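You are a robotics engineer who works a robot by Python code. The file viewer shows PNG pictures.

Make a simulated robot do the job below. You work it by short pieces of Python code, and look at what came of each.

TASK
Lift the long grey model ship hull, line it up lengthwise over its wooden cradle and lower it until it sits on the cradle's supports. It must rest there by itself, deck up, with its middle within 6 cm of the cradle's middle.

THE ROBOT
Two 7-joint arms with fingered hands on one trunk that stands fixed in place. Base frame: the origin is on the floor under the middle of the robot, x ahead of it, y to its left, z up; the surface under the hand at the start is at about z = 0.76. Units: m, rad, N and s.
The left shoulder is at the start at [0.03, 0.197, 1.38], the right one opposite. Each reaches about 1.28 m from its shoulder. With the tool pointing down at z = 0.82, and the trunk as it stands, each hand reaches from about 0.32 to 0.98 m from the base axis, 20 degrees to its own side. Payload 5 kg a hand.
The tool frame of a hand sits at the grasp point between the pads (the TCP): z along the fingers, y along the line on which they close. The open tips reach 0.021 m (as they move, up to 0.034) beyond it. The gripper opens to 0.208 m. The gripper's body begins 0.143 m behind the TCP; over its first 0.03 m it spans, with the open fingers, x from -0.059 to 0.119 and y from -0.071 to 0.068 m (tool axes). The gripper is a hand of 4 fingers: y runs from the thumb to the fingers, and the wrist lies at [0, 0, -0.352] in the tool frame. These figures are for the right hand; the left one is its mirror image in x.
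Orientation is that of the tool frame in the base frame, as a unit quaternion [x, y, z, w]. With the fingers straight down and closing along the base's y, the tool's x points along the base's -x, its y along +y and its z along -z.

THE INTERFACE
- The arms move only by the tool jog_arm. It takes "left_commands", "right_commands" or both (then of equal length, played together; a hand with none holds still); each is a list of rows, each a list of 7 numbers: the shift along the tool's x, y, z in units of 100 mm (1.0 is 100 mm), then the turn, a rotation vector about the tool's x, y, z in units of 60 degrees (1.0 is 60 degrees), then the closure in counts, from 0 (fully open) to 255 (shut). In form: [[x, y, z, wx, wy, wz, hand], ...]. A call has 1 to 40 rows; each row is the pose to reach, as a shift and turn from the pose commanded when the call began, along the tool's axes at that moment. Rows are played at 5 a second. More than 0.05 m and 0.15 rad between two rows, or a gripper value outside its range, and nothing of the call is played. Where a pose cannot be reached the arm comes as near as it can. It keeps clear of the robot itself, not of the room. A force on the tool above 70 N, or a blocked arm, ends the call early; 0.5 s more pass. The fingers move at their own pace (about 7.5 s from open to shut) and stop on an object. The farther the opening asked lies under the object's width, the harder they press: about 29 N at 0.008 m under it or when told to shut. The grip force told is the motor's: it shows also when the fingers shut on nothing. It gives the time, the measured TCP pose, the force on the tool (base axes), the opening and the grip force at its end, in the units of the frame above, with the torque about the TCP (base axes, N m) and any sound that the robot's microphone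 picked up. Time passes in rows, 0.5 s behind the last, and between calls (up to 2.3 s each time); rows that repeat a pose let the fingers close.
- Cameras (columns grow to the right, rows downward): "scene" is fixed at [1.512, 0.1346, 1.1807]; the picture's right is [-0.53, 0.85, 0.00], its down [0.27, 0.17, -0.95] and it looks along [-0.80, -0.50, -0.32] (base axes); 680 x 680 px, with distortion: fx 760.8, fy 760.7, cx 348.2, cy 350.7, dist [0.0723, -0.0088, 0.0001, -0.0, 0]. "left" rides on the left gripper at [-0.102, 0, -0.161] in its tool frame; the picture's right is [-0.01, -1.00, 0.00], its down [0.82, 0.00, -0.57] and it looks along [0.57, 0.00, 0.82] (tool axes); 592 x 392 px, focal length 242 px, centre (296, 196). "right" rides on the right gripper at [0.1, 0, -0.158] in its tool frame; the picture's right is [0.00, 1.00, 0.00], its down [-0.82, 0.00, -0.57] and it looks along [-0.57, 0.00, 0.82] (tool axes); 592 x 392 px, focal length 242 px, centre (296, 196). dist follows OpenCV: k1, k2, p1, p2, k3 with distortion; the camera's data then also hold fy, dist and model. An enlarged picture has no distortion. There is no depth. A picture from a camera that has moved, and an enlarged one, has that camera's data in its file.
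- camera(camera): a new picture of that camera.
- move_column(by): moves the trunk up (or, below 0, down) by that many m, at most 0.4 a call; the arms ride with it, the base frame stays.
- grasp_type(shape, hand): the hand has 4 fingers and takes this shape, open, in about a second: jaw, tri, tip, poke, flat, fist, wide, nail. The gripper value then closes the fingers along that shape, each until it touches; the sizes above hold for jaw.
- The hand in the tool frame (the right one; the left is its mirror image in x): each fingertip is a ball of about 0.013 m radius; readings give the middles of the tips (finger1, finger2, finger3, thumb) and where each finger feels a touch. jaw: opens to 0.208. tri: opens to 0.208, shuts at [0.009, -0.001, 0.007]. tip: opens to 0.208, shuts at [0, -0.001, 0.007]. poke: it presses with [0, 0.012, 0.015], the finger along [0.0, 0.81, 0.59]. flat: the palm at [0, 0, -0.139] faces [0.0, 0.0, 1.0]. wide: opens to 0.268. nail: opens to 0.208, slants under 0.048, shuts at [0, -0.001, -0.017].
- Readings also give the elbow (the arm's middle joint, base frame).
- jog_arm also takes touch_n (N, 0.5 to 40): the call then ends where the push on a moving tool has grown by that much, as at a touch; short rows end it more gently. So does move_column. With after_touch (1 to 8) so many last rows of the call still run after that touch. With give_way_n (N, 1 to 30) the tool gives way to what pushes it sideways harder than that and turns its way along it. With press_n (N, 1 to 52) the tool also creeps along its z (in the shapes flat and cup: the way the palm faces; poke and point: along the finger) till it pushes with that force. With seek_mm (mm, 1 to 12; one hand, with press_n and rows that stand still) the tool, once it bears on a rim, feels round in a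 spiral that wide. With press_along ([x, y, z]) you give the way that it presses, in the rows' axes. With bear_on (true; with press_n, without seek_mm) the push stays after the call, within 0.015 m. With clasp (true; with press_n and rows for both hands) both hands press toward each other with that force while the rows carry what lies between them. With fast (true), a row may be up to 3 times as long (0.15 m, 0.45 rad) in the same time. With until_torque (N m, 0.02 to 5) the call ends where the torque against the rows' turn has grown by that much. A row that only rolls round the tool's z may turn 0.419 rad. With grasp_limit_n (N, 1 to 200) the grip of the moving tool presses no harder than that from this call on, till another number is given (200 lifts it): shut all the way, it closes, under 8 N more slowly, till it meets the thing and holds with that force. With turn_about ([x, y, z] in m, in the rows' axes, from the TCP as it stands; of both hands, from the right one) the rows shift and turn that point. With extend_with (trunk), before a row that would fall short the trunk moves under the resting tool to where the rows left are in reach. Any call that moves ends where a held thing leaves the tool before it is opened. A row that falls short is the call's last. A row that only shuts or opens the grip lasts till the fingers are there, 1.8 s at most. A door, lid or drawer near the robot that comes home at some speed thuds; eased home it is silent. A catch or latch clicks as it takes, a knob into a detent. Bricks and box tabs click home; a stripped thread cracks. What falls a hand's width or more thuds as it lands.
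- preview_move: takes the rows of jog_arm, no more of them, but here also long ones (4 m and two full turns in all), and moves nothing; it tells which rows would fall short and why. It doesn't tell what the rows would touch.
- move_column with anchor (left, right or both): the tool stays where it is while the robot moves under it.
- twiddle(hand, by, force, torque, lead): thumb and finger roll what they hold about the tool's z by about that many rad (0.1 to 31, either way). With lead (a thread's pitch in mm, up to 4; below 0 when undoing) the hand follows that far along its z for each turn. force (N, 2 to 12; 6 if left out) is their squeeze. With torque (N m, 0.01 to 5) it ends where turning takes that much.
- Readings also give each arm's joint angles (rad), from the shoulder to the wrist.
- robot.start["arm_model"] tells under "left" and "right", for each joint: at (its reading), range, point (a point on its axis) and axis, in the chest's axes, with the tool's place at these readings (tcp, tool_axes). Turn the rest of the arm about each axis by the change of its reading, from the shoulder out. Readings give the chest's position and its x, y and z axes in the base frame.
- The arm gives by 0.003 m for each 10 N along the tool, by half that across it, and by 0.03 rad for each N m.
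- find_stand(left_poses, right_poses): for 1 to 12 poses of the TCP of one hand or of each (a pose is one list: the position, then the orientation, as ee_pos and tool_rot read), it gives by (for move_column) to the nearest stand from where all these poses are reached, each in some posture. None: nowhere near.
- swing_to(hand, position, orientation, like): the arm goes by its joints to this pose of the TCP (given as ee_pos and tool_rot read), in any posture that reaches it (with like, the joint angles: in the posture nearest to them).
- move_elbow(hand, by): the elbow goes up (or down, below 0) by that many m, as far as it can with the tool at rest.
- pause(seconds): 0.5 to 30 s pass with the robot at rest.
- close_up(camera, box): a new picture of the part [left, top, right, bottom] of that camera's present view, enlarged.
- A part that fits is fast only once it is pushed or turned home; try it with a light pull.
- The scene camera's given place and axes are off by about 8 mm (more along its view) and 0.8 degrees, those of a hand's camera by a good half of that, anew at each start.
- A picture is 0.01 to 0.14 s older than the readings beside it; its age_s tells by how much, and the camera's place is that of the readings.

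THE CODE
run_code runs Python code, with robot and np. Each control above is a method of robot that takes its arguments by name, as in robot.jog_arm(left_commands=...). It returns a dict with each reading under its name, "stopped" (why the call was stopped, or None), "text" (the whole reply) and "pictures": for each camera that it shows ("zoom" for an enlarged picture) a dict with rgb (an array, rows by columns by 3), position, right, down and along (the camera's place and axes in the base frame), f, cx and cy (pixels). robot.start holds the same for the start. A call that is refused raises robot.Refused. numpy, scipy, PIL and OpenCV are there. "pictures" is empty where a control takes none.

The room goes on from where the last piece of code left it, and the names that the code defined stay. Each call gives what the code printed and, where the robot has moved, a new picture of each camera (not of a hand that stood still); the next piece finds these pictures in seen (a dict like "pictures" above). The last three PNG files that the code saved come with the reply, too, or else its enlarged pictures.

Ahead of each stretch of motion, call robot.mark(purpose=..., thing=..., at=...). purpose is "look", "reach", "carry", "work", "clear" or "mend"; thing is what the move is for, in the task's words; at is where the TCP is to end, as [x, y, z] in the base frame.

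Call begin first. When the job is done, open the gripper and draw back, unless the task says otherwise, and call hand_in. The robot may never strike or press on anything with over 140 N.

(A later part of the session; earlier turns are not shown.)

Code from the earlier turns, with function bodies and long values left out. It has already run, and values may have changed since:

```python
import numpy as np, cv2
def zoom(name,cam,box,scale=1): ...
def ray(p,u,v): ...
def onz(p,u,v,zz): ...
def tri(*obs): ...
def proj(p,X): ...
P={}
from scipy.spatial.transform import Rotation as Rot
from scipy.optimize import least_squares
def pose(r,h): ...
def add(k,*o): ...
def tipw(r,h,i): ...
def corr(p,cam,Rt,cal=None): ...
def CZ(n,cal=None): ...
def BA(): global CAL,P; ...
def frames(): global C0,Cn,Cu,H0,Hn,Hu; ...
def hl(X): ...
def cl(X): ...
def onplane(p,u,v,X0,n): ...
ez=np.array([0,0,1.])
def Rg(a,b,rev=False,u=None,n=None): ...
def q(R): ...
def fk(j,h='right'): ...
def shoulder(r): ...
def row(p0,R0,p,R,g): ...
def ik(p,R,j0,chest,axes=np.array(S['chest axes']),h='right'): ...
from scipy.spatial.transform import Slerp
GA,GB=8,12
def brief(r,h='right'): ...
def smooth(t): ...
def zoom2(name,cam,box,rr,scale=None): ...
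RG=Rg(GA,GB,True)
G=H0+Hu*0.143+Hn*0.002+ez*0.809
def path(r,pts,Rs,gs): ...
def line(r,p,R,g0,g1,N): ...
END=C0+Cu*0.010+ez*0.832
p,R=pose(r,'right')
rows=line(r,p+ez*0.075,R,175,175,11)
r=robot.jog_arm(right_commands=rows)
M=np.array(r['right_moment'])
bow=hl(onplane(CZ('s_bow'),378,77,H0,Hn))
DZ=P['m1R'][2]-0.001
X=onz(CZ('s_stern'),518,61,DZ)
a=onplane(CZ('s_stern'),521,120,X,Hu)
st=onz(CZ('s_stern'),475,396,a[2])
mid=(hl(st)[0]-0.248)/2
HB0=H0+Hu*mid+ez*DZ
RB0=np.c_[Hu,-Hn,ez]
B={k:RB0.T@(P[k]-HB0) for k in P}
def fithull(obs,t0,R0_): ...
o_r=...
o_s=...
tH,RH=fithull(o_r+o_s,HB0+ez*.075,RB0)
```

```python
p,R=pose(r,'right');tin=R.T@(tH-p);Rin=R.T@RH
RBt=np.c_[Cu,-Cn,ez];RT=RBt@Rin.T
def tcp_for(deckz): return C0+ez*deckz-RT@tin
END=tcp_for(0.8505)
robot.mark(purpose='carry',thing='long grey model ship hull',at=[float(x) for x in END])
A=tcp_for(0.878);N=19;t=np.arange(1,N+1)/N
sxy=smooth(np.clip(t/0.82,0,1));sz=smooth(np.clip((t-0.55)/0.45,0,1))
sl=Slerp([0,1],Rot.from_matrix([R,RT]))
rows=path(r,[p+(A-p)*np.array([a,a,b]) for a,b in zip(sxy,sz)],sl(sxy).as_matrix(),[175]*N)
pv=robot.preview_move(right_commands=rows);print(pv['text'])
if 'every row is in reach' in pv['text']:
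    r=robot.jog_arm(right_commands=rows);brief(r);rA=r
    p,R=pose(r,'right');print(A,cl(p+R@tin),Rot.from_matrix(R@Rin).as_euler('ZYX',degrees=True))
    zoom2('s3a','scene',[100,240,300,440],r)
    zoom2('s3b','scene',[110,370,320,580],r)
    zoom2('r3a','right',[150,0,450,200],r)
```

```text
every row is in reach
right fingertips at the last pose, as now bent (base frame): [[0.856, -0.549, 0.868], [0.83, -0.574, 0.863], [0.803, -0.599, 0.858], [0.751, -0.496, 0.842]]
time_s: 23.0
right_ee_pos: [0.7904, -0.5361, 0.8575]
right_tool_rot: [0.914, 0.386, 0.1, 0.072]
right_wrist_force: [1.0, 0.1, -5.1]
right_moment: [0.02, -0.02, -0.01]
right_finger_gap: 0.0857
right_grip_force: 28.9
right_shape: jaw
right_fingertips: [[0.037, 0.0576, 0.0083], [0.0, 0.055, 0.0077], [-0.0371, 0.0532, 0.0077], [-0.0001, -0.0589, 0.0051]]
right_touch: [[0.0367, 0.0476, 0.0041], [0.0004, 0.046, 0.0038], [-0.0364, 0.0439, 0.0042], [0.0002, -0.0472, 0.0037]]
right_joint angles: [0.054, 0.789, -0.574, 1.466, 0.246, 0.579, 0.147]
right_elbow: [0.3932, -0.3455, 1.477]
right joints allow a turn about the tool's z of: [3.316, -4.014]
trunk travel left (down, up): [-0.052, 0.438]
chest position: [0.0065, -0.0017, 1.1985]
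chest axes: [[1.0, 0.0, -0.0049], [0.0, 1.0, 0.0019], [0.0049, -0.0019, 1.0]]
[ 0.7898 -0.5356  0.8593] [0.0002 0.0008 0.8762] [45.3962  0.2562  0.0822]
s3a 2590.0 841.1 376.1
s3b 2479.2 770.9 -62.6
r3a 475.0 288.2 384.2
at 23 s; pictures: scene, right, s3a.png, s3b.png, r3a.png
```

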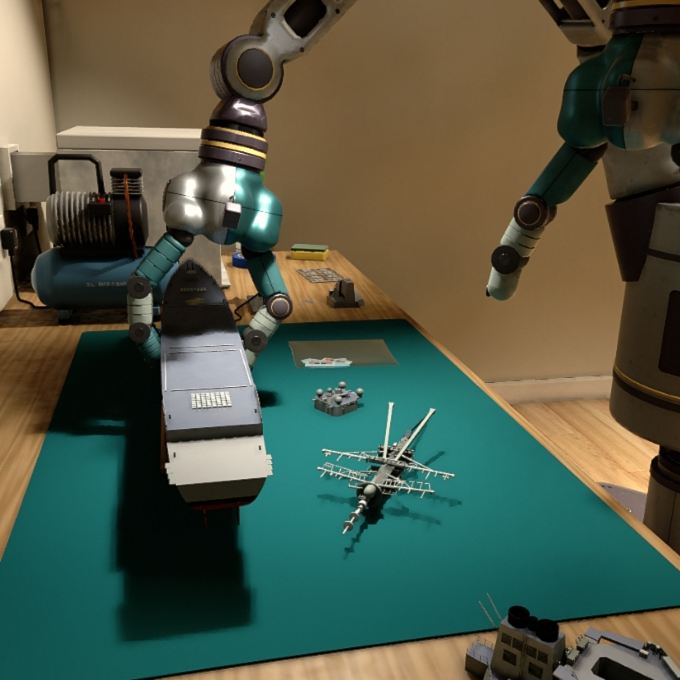

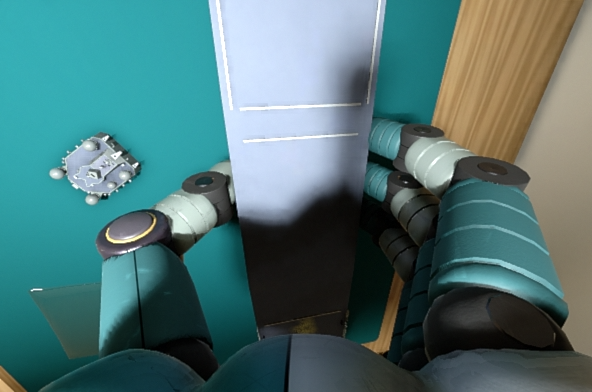

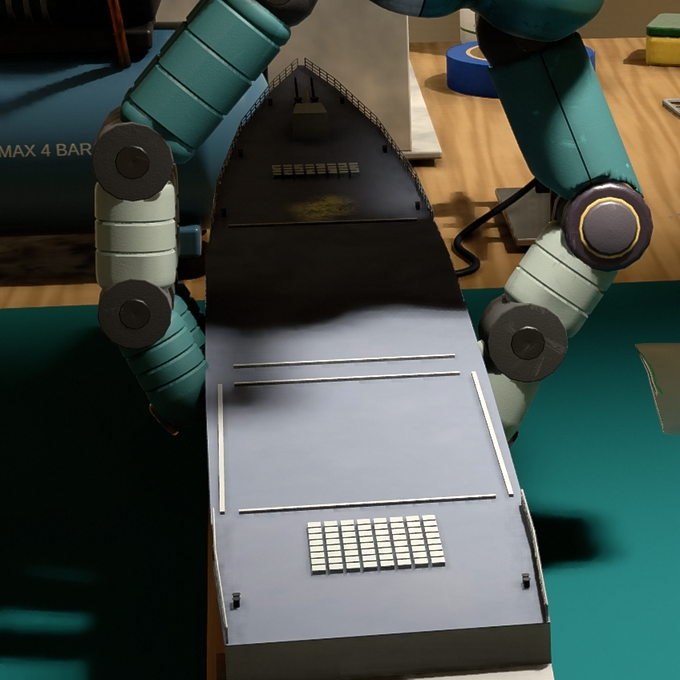

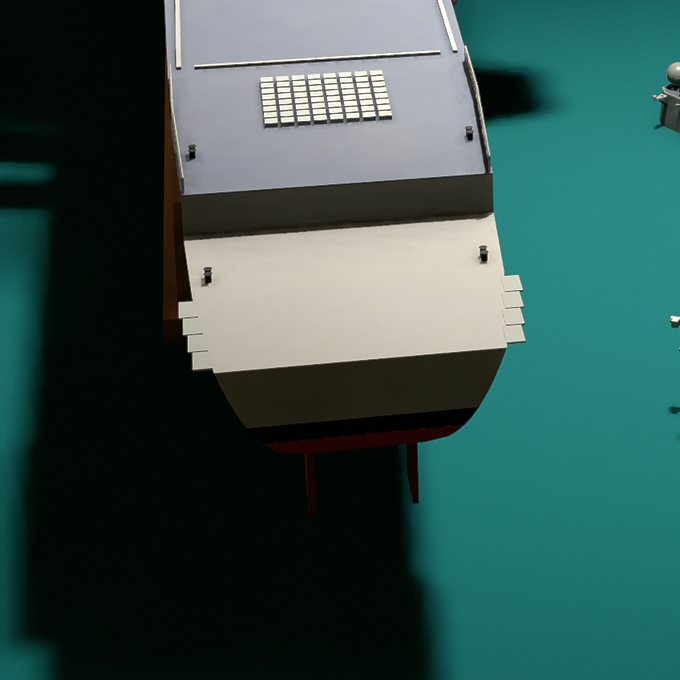

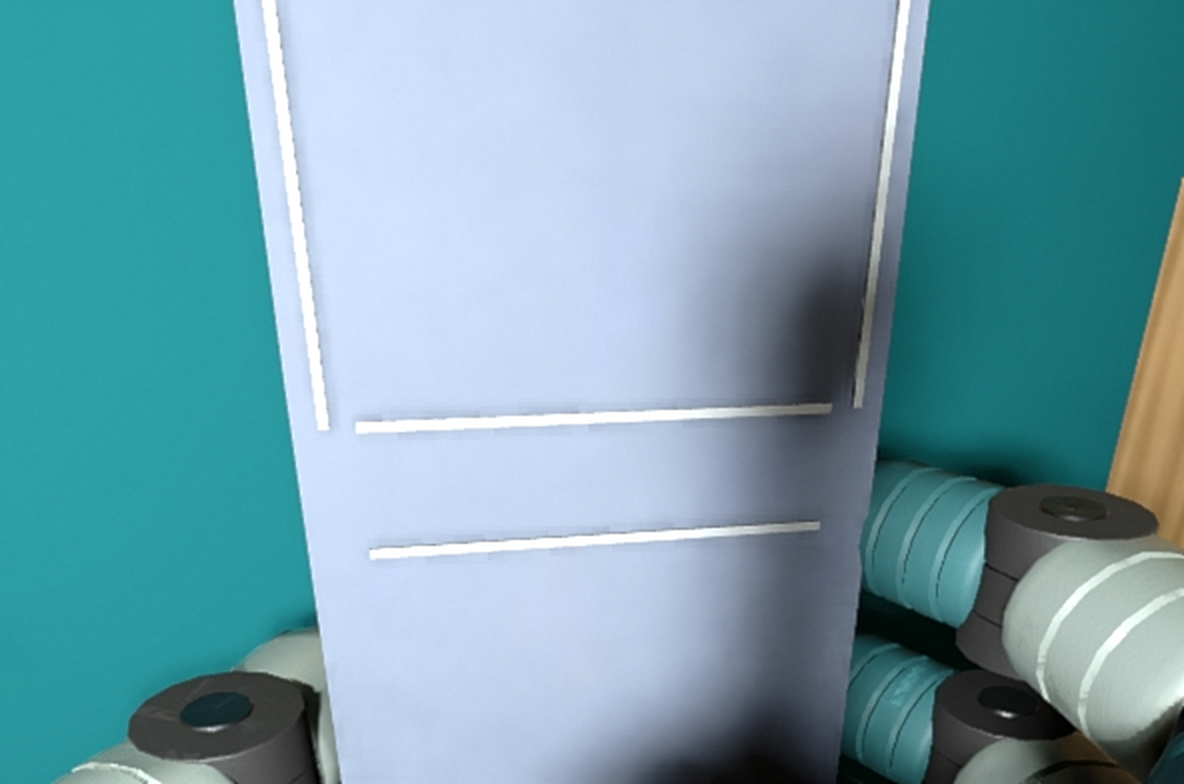

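```python
o_s=[('fwdR','s3a',416,220),('fwdL','s3a',229,226),('m1R','s3a',454,355),('m1L','s3a',234,366),('m2R','s3a',459,373),('m2L','s3a',235,383),('aftR','s3a',495,496),('aftL','s3a',239,510),('capR','s3a',314,98),('capL','s3a',298,99),('chR','s3a',310,78),('chL','s3a',295,78),('vRR','s3b',392,116),('vRL','s3b',264,123),('stepR','s3b',492,173),('stR','s3b',505,348)]
t3,R3=fithull(o_s,p+R@tin,R@Rin)
e=cl(t3);dy=np.degrees(np.arcsin(R3[:,0]@Cn))
print(e,dy)
if abs(e[1])<0.003 and abs(dy)<0.8:
    T=tcp_for(0.846);N=14
    t=np.arange(1,N+1)/N;ss=1-(1-t)**1.4;k=np.clip(t*3,0,1)
    sl=Slerp([0,1],Rot.from_matrix([R,RT]))
    rows=path(r,[p+(T-p)*np.array([a,a,b]) for a,b in zip(k,ss)],sl(k).as_matrix(),[175]*N)
    r=robot.jog_arm(right_commands=rows,touch_n=4.5);brief(r)
    p,R=pose(r,'right');print(cl(p+R@tin),Rot.from_matrix(R@Rin).as_euler('ZYX',degrees=True))
    M=np.array(r['right_moment']);print('M about n,u',M@Cn,M@Cu)
    zoom2('s4a','scene',[100,250,300,450],r)
    zoom2('s4b','scene',[110,380,320,590],r)
    zoom2('l4','left',[500,0,592,130],r)
```

```text
rms px 0.51 t [ 0.7792 -0.5432  0.8759] cradle fr [-0.0038  0.0004  0.8759] yaw,pitch,roll [45.5002  0.2903 -0.1572]
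[-0.0038  0.0004  0.8759] -0.2867422043595547
time_s: 26.0
right_ee_pos: [0.7893, -0.535, 0.8294]
right_tool_rot: [0.914, 0.386, 0.104, 0.074]
right_wrist_force: [0.9, 0.4, -2.7]
right_moment: [0.03, 0.04, -0.01]
right_finger_gap: 0.0857
right_grip_force: 28.9
right_shape: jaw
right_fingertips: [[0.037, 0.0576, 0.0083], [0.0, 0.055, 0.0077], [-0.0371, 0.0532, 0.0077], [-0.0002, -0.0587, 0.0053]]
right_touch: [[0.0375, 0.0473, 0.0041], [0.0008, 0.0462, 0.0041], [-0.0363, 0.0439, 0.0041], [-0.0004, -0.0475, 0.004]]
right_joint angles: [0.084, 0.817, -0.546, 1.478, 0.262, 0.522, 0.127]
right_elbow: [0.4004, -0.35, 1.4625]
right joints allow a turn about the tool's z of: [3.491, -4.014]
trunk travel left (down, up): [-0.052, 0.438]
chest position: [0.0064, -0.0017, 1.1985]
chest axes: [[1.0, 0.0, -0.0049], [0.0, 1.0, 0.0019], [0.0049, -0.0019, 1.0]]
[ 0.0001 -0.0008  0.8481] [45.4057 -0.0769 -0.3019]
M about n,u -0.006886575426852473 0.049523480076528056
s4a 2591.1 841.3 342.3
s4b 2481.1 771.3 -95.0
l4 730.8 -300.6 591.0
at 26 s; pictures: scene, right, s4a.png, s4b.png, l4.png
```

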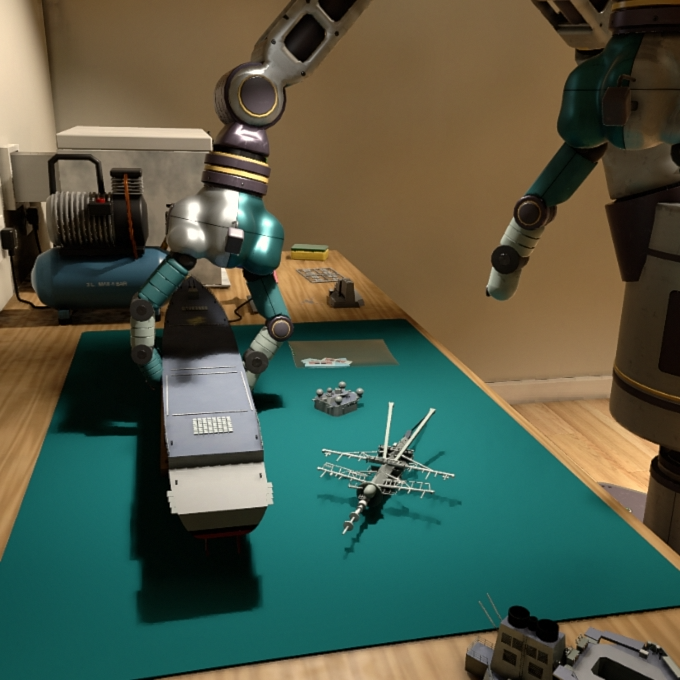

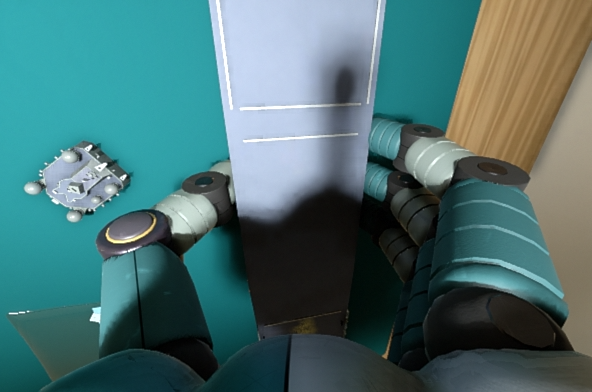

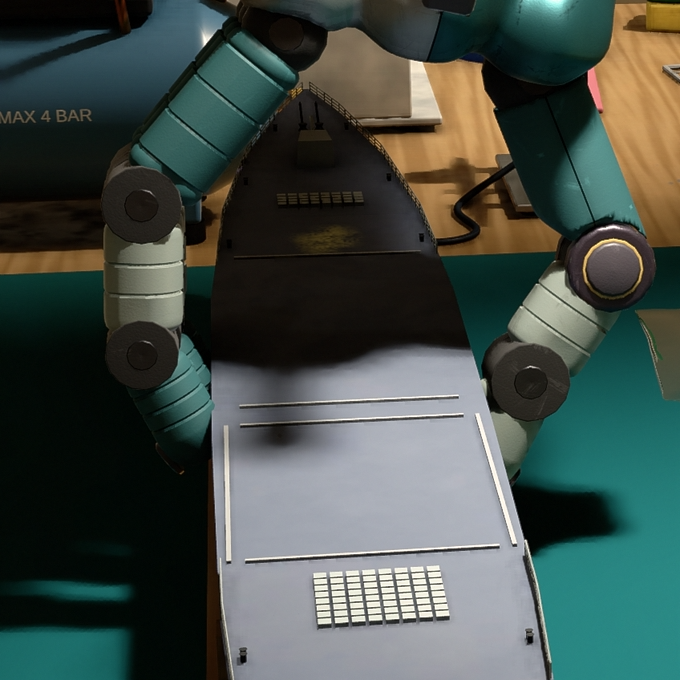

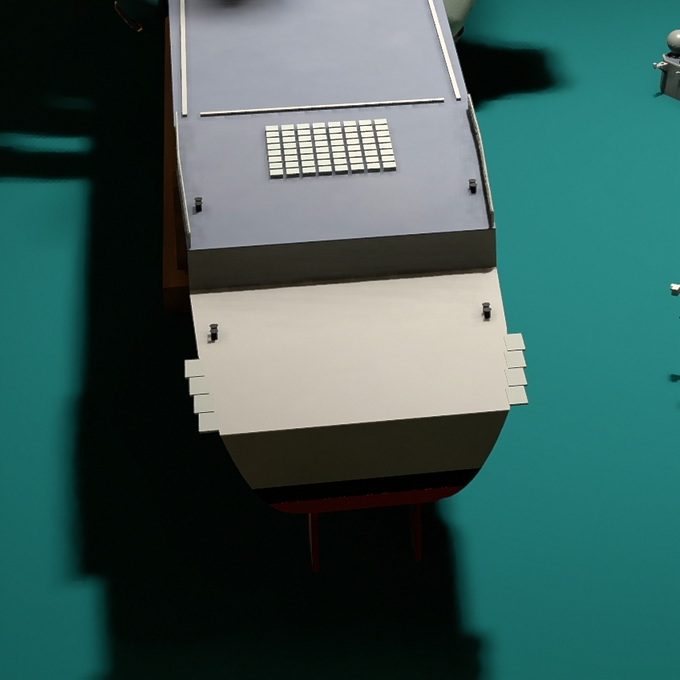

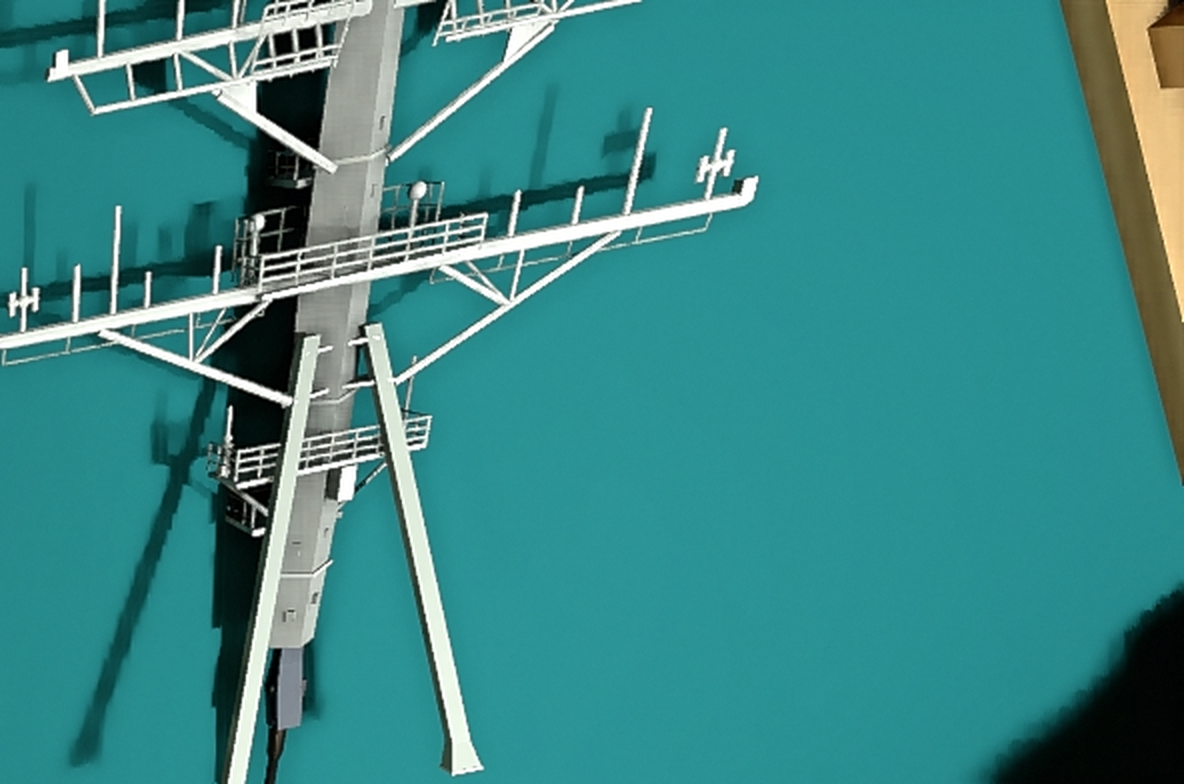

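```python
p,R=pose(r,'right')
rows=path(r,[p-ez*d for d in(0.0008,0.0015,0.0015,0.0015)],[R]*4,[175]*4)
r=robot.jog_arm(right_commands=rows);brief(r);rS=r
p,R=pose(r,'right');print(cl(p+R@tin),Rot.from_matrix(R@Rin).as_euler('ZYX',degrees=True))
Fz=r.get('right_mean force',r['right_wrist_force'])[2]
if Fz>-1.0:
    UP=p+ez*0.15-Cn*0.06
    robot.mark(purpose='clear',thing='long grey model ship hull',at=[float(x) for x in UP])
    r=robot.jog_arm(right_commands=[[0,0,0,0,0,0,105]]);brief(r)
    print([cl(tipw(r,'right',i)) for i in range(4)])
    if r['right_finger_gap']>0.113:
        p,R=pose(r,'right');N=13;t=np.arange(1,N+1)/N
        sz=smooth(t);sxy=smooth(np.clip((t-0.48)/0.52,0,1))
        r=robot.jog_arm(right_commands=path(r,[p+(UP-p)*np.array([a,a,b]) for a,b in zip(sxy,sz)],[R]*N,np.linspace(97,0,N)));brief(r)
        zoom2('s5a','scene',[100,250,300,450],r)
        zoom2('s5b','scene',[110,380,320,590],r)
        zoom2('r5','right',[150,0,592,300],r)
```

```text
time_s: 26.8
right_ee_pos: [0.789, -0.535, 0.8292]
right_tool_rot: [0.914, 0.386, 0.104, 0.073]
right_wrist_force: [-0.2, -1.0, 0.6]
right_mean force: [0.31, 0.1, 0.0]
right_moment: [0.08, 0.08, 0.01]
right_finger_gap: 0.0857
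right_grip_force: 29.0
right_shape: jaw
right_fingertips: [[0.037, 0.0576, 0.0083], [0.0, 0.055, 0.0077], [-0.0371, 0.0532, 0.0077], [-0.0002, -0.0587, 0.0053]]
right_touch: [[0.0378, 0.0483, 0.0035], [0.001, 0.046, 0.0046], [-0.0359, 0.0442, 0.0043], [-0.0001, -0.047, 0.0044]]
right_joint angles: [0.084, 0.819, -0.546, 1.477, 0.26, 0.525, 0.129]
right_elbow: [0.4015, -0.3517, 1.4617]
right joints allow a turn about the tool's z of: [3.491, -4.014]
trunk travel left (down, up): [-0.052, 0.438]
chest position: [0.0061, -0.0015, 1.1985]
chest axes: [[1.0, 0.0, -0.0045], [0.0, 1.0, 0.0017], [0.0045, -0.0017, 1.0]]
[-0.0001 -0.001   0.8479] [45.4174 -0.1204 -0.1969]
time_s: 29.1
right_ee_pos: [0.7894, -0.5349, 0.8297]
right_tool_rot: [0.914, 0.386, 0.104, 0.074]
right_wrist_force: [-0.6, 0.4, 0.6]
right_mean force: [0.49, -0.26, -0.46]
right_moment: [0.0, -0.03, 0.0]
right_finger_gap: 0.1207
right_grip_force: 0.0
right_shape: jaw
right_fingertips: [[0.0369, 0.0736, 0.0086], [0.0002, 0.0737, 0.0077], [-0.0375, 0.0742, 0.0082], [-0.0007, -0.0753, 0.0065]]
right_joint angles: [0.084, 0.817, -0.546, 1.478, 0.26, 0.524, 0.129]
right_elbow: [0.3997, -0.3505, 1.461]
right joints allow a turn about the tool's z of: [3.491, -4.014]
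trunk travel left (down, up): [-0.052, 0.438]
chest position: [0.0061, -0.0015, 1.1985]
chest axes: [[1.0, 0.0, -0.0046], [0.0, 1.0, 0.0017], [0.0046, -0.0017, 1.0]]
[array([0.0467, 0.0746, 0.8421]), array([0.0102, 0.0754, 0.8382]), array([-0.0271,  0.0769,  0.8328]), array([ 0.0098, -0.0703,  0.8071])]
time_s: 32.1
right_ee_pos: [0.7462, -0.4939, 0.9778]
right_tool_rot: [0.914, 0.385, 0.106, 0.073]
right_wrist_force: [-0.3, 0.1, -0.5]
right_moment: [0.04, -0.02, 0.0]
right_finger_gap: 0.1999
right_grip_force: 0.1
right_shape: jaw
right_fingertips: [[0.0363, 0.1173, 0.0082], [0.0002, 0.1148, 0.0084], [-0.0372, 0.1138, 0.0085], [0.0004, -0.1139, 0.0071]]
right_joint angles: [-0.148, 0.569, -0.681, 1.637, 0.14, 0.641, 0.255]
right_elbow: [0.3176, -0.3133, 1.5653]
right joints allow a turn about the tool's z of: [3.316, -3.84]
trunk travel left (down, up): [-0.052, 0.438]
chest position: [0.0063, -0.0017, 1.1967]
chest axes: [[1.0, 0.0, -0.0044], [0.0, 1.0, 0.0016], [0.0044, -0.0016, 1.0]]
s5a 2591.1 841.3 342.3
s5b 2481.1 771.3 -95.0
r5 316.7 205.2 256.1
at 32 s; pictures: scene, right, s5a.png, s5b.png, r5.png
```

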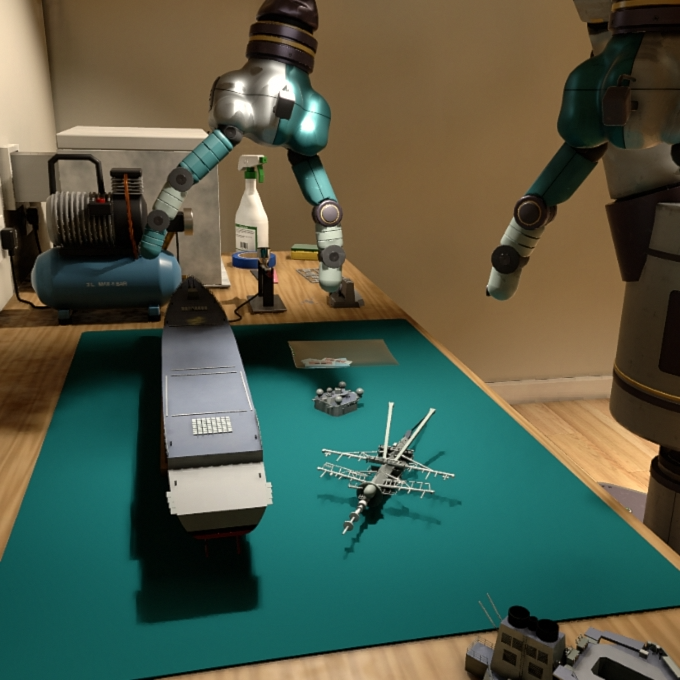

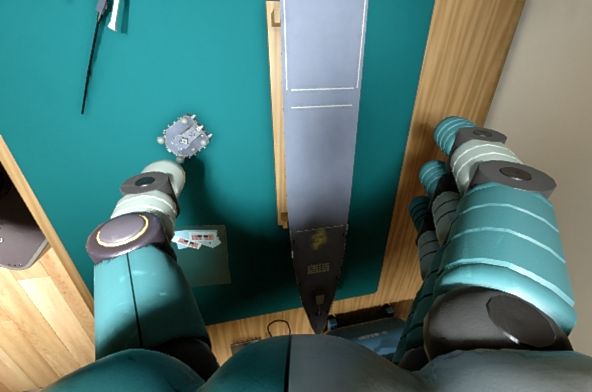

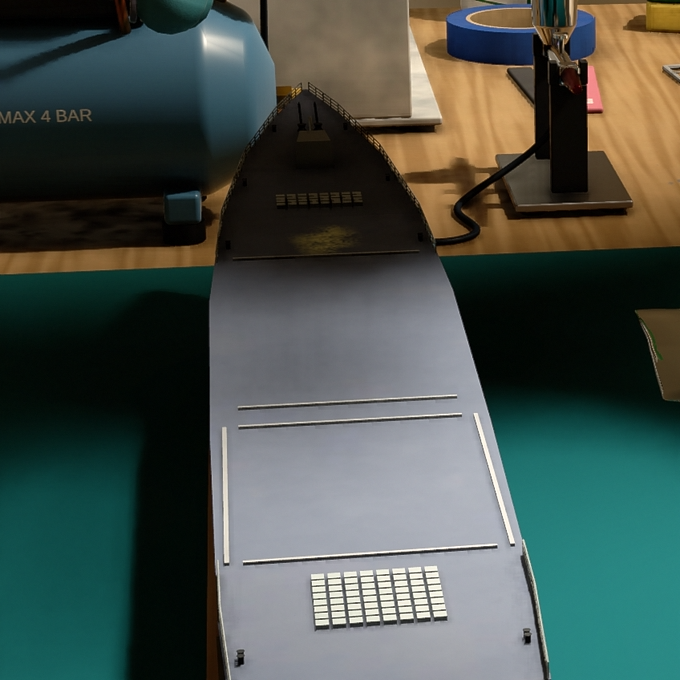

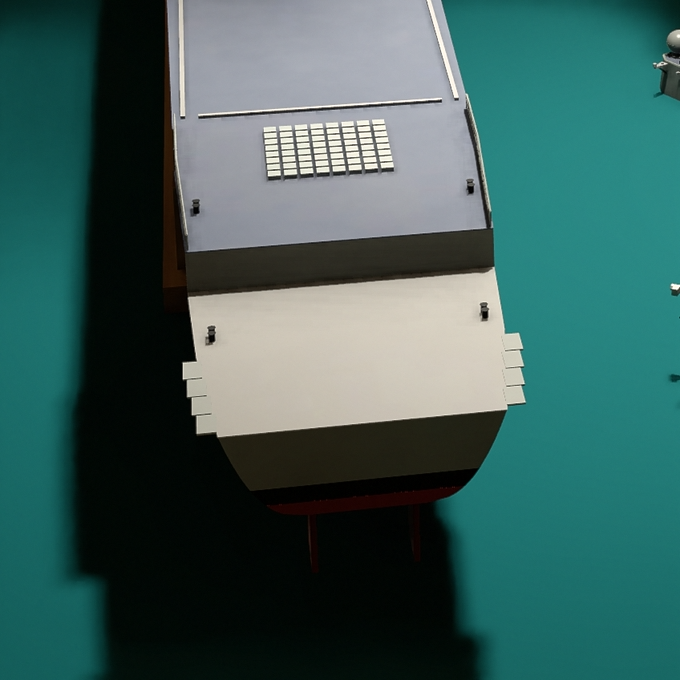

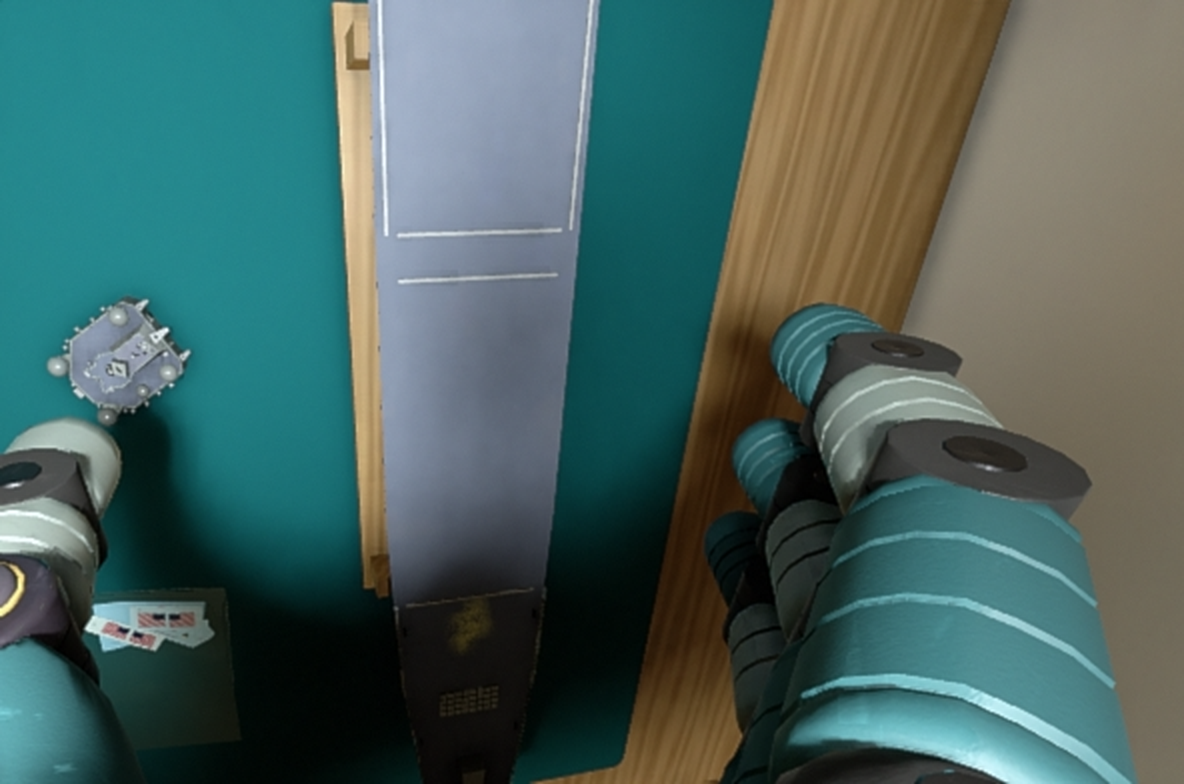

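```python
o=[('fwdR','s5a',419,251),('fwdL','s5a',233,258),('m1R','s5a',457,395),('m1L','s5a',238,408),('m2R','s5a',462,414),('m2L','s5a',239,427),('aftR','s5a',497,545),('aftL','s5a',243,562),('vRR','s5b',394,168),('vRL','s5b',268,177),('stepR','s5b',493,228),('stR','s5b',507,409),('m1R','r5',398,282),('m1L','r5',557,274),('m2R','r5',398,236),('m2L','r5',562,230)]
t5,R5=fithull(o,t3-ez*0.028,R3)
print('cradle corners now',cl(onz(CZ('r5'),333/2,2/2,0.7737)),cl(onz(CZ('r5'),364/2,587/2,0.7737)),'at start',cl(P['bNR']),cl(P['bFR']))
```

```text
rms px 0.57 t [ 0.7814 -0.5406  0.8476] cradle fr [-0.0004  0.0001  0.8476] yaw,pitch,roll [45.3916  0.0197  0.1999]
cradle corners now [ 0.1699 -0.0562  0.7737] [-0.1689 -0.0564  0.7737] at start [ 0.1696 -0.0546  0.7738] [-0.1695 -0.0548  0.7737]
at 32 s; pictures: none, as the robot has not moved
```

Request:
hand_in()

```text
Handed in.
```

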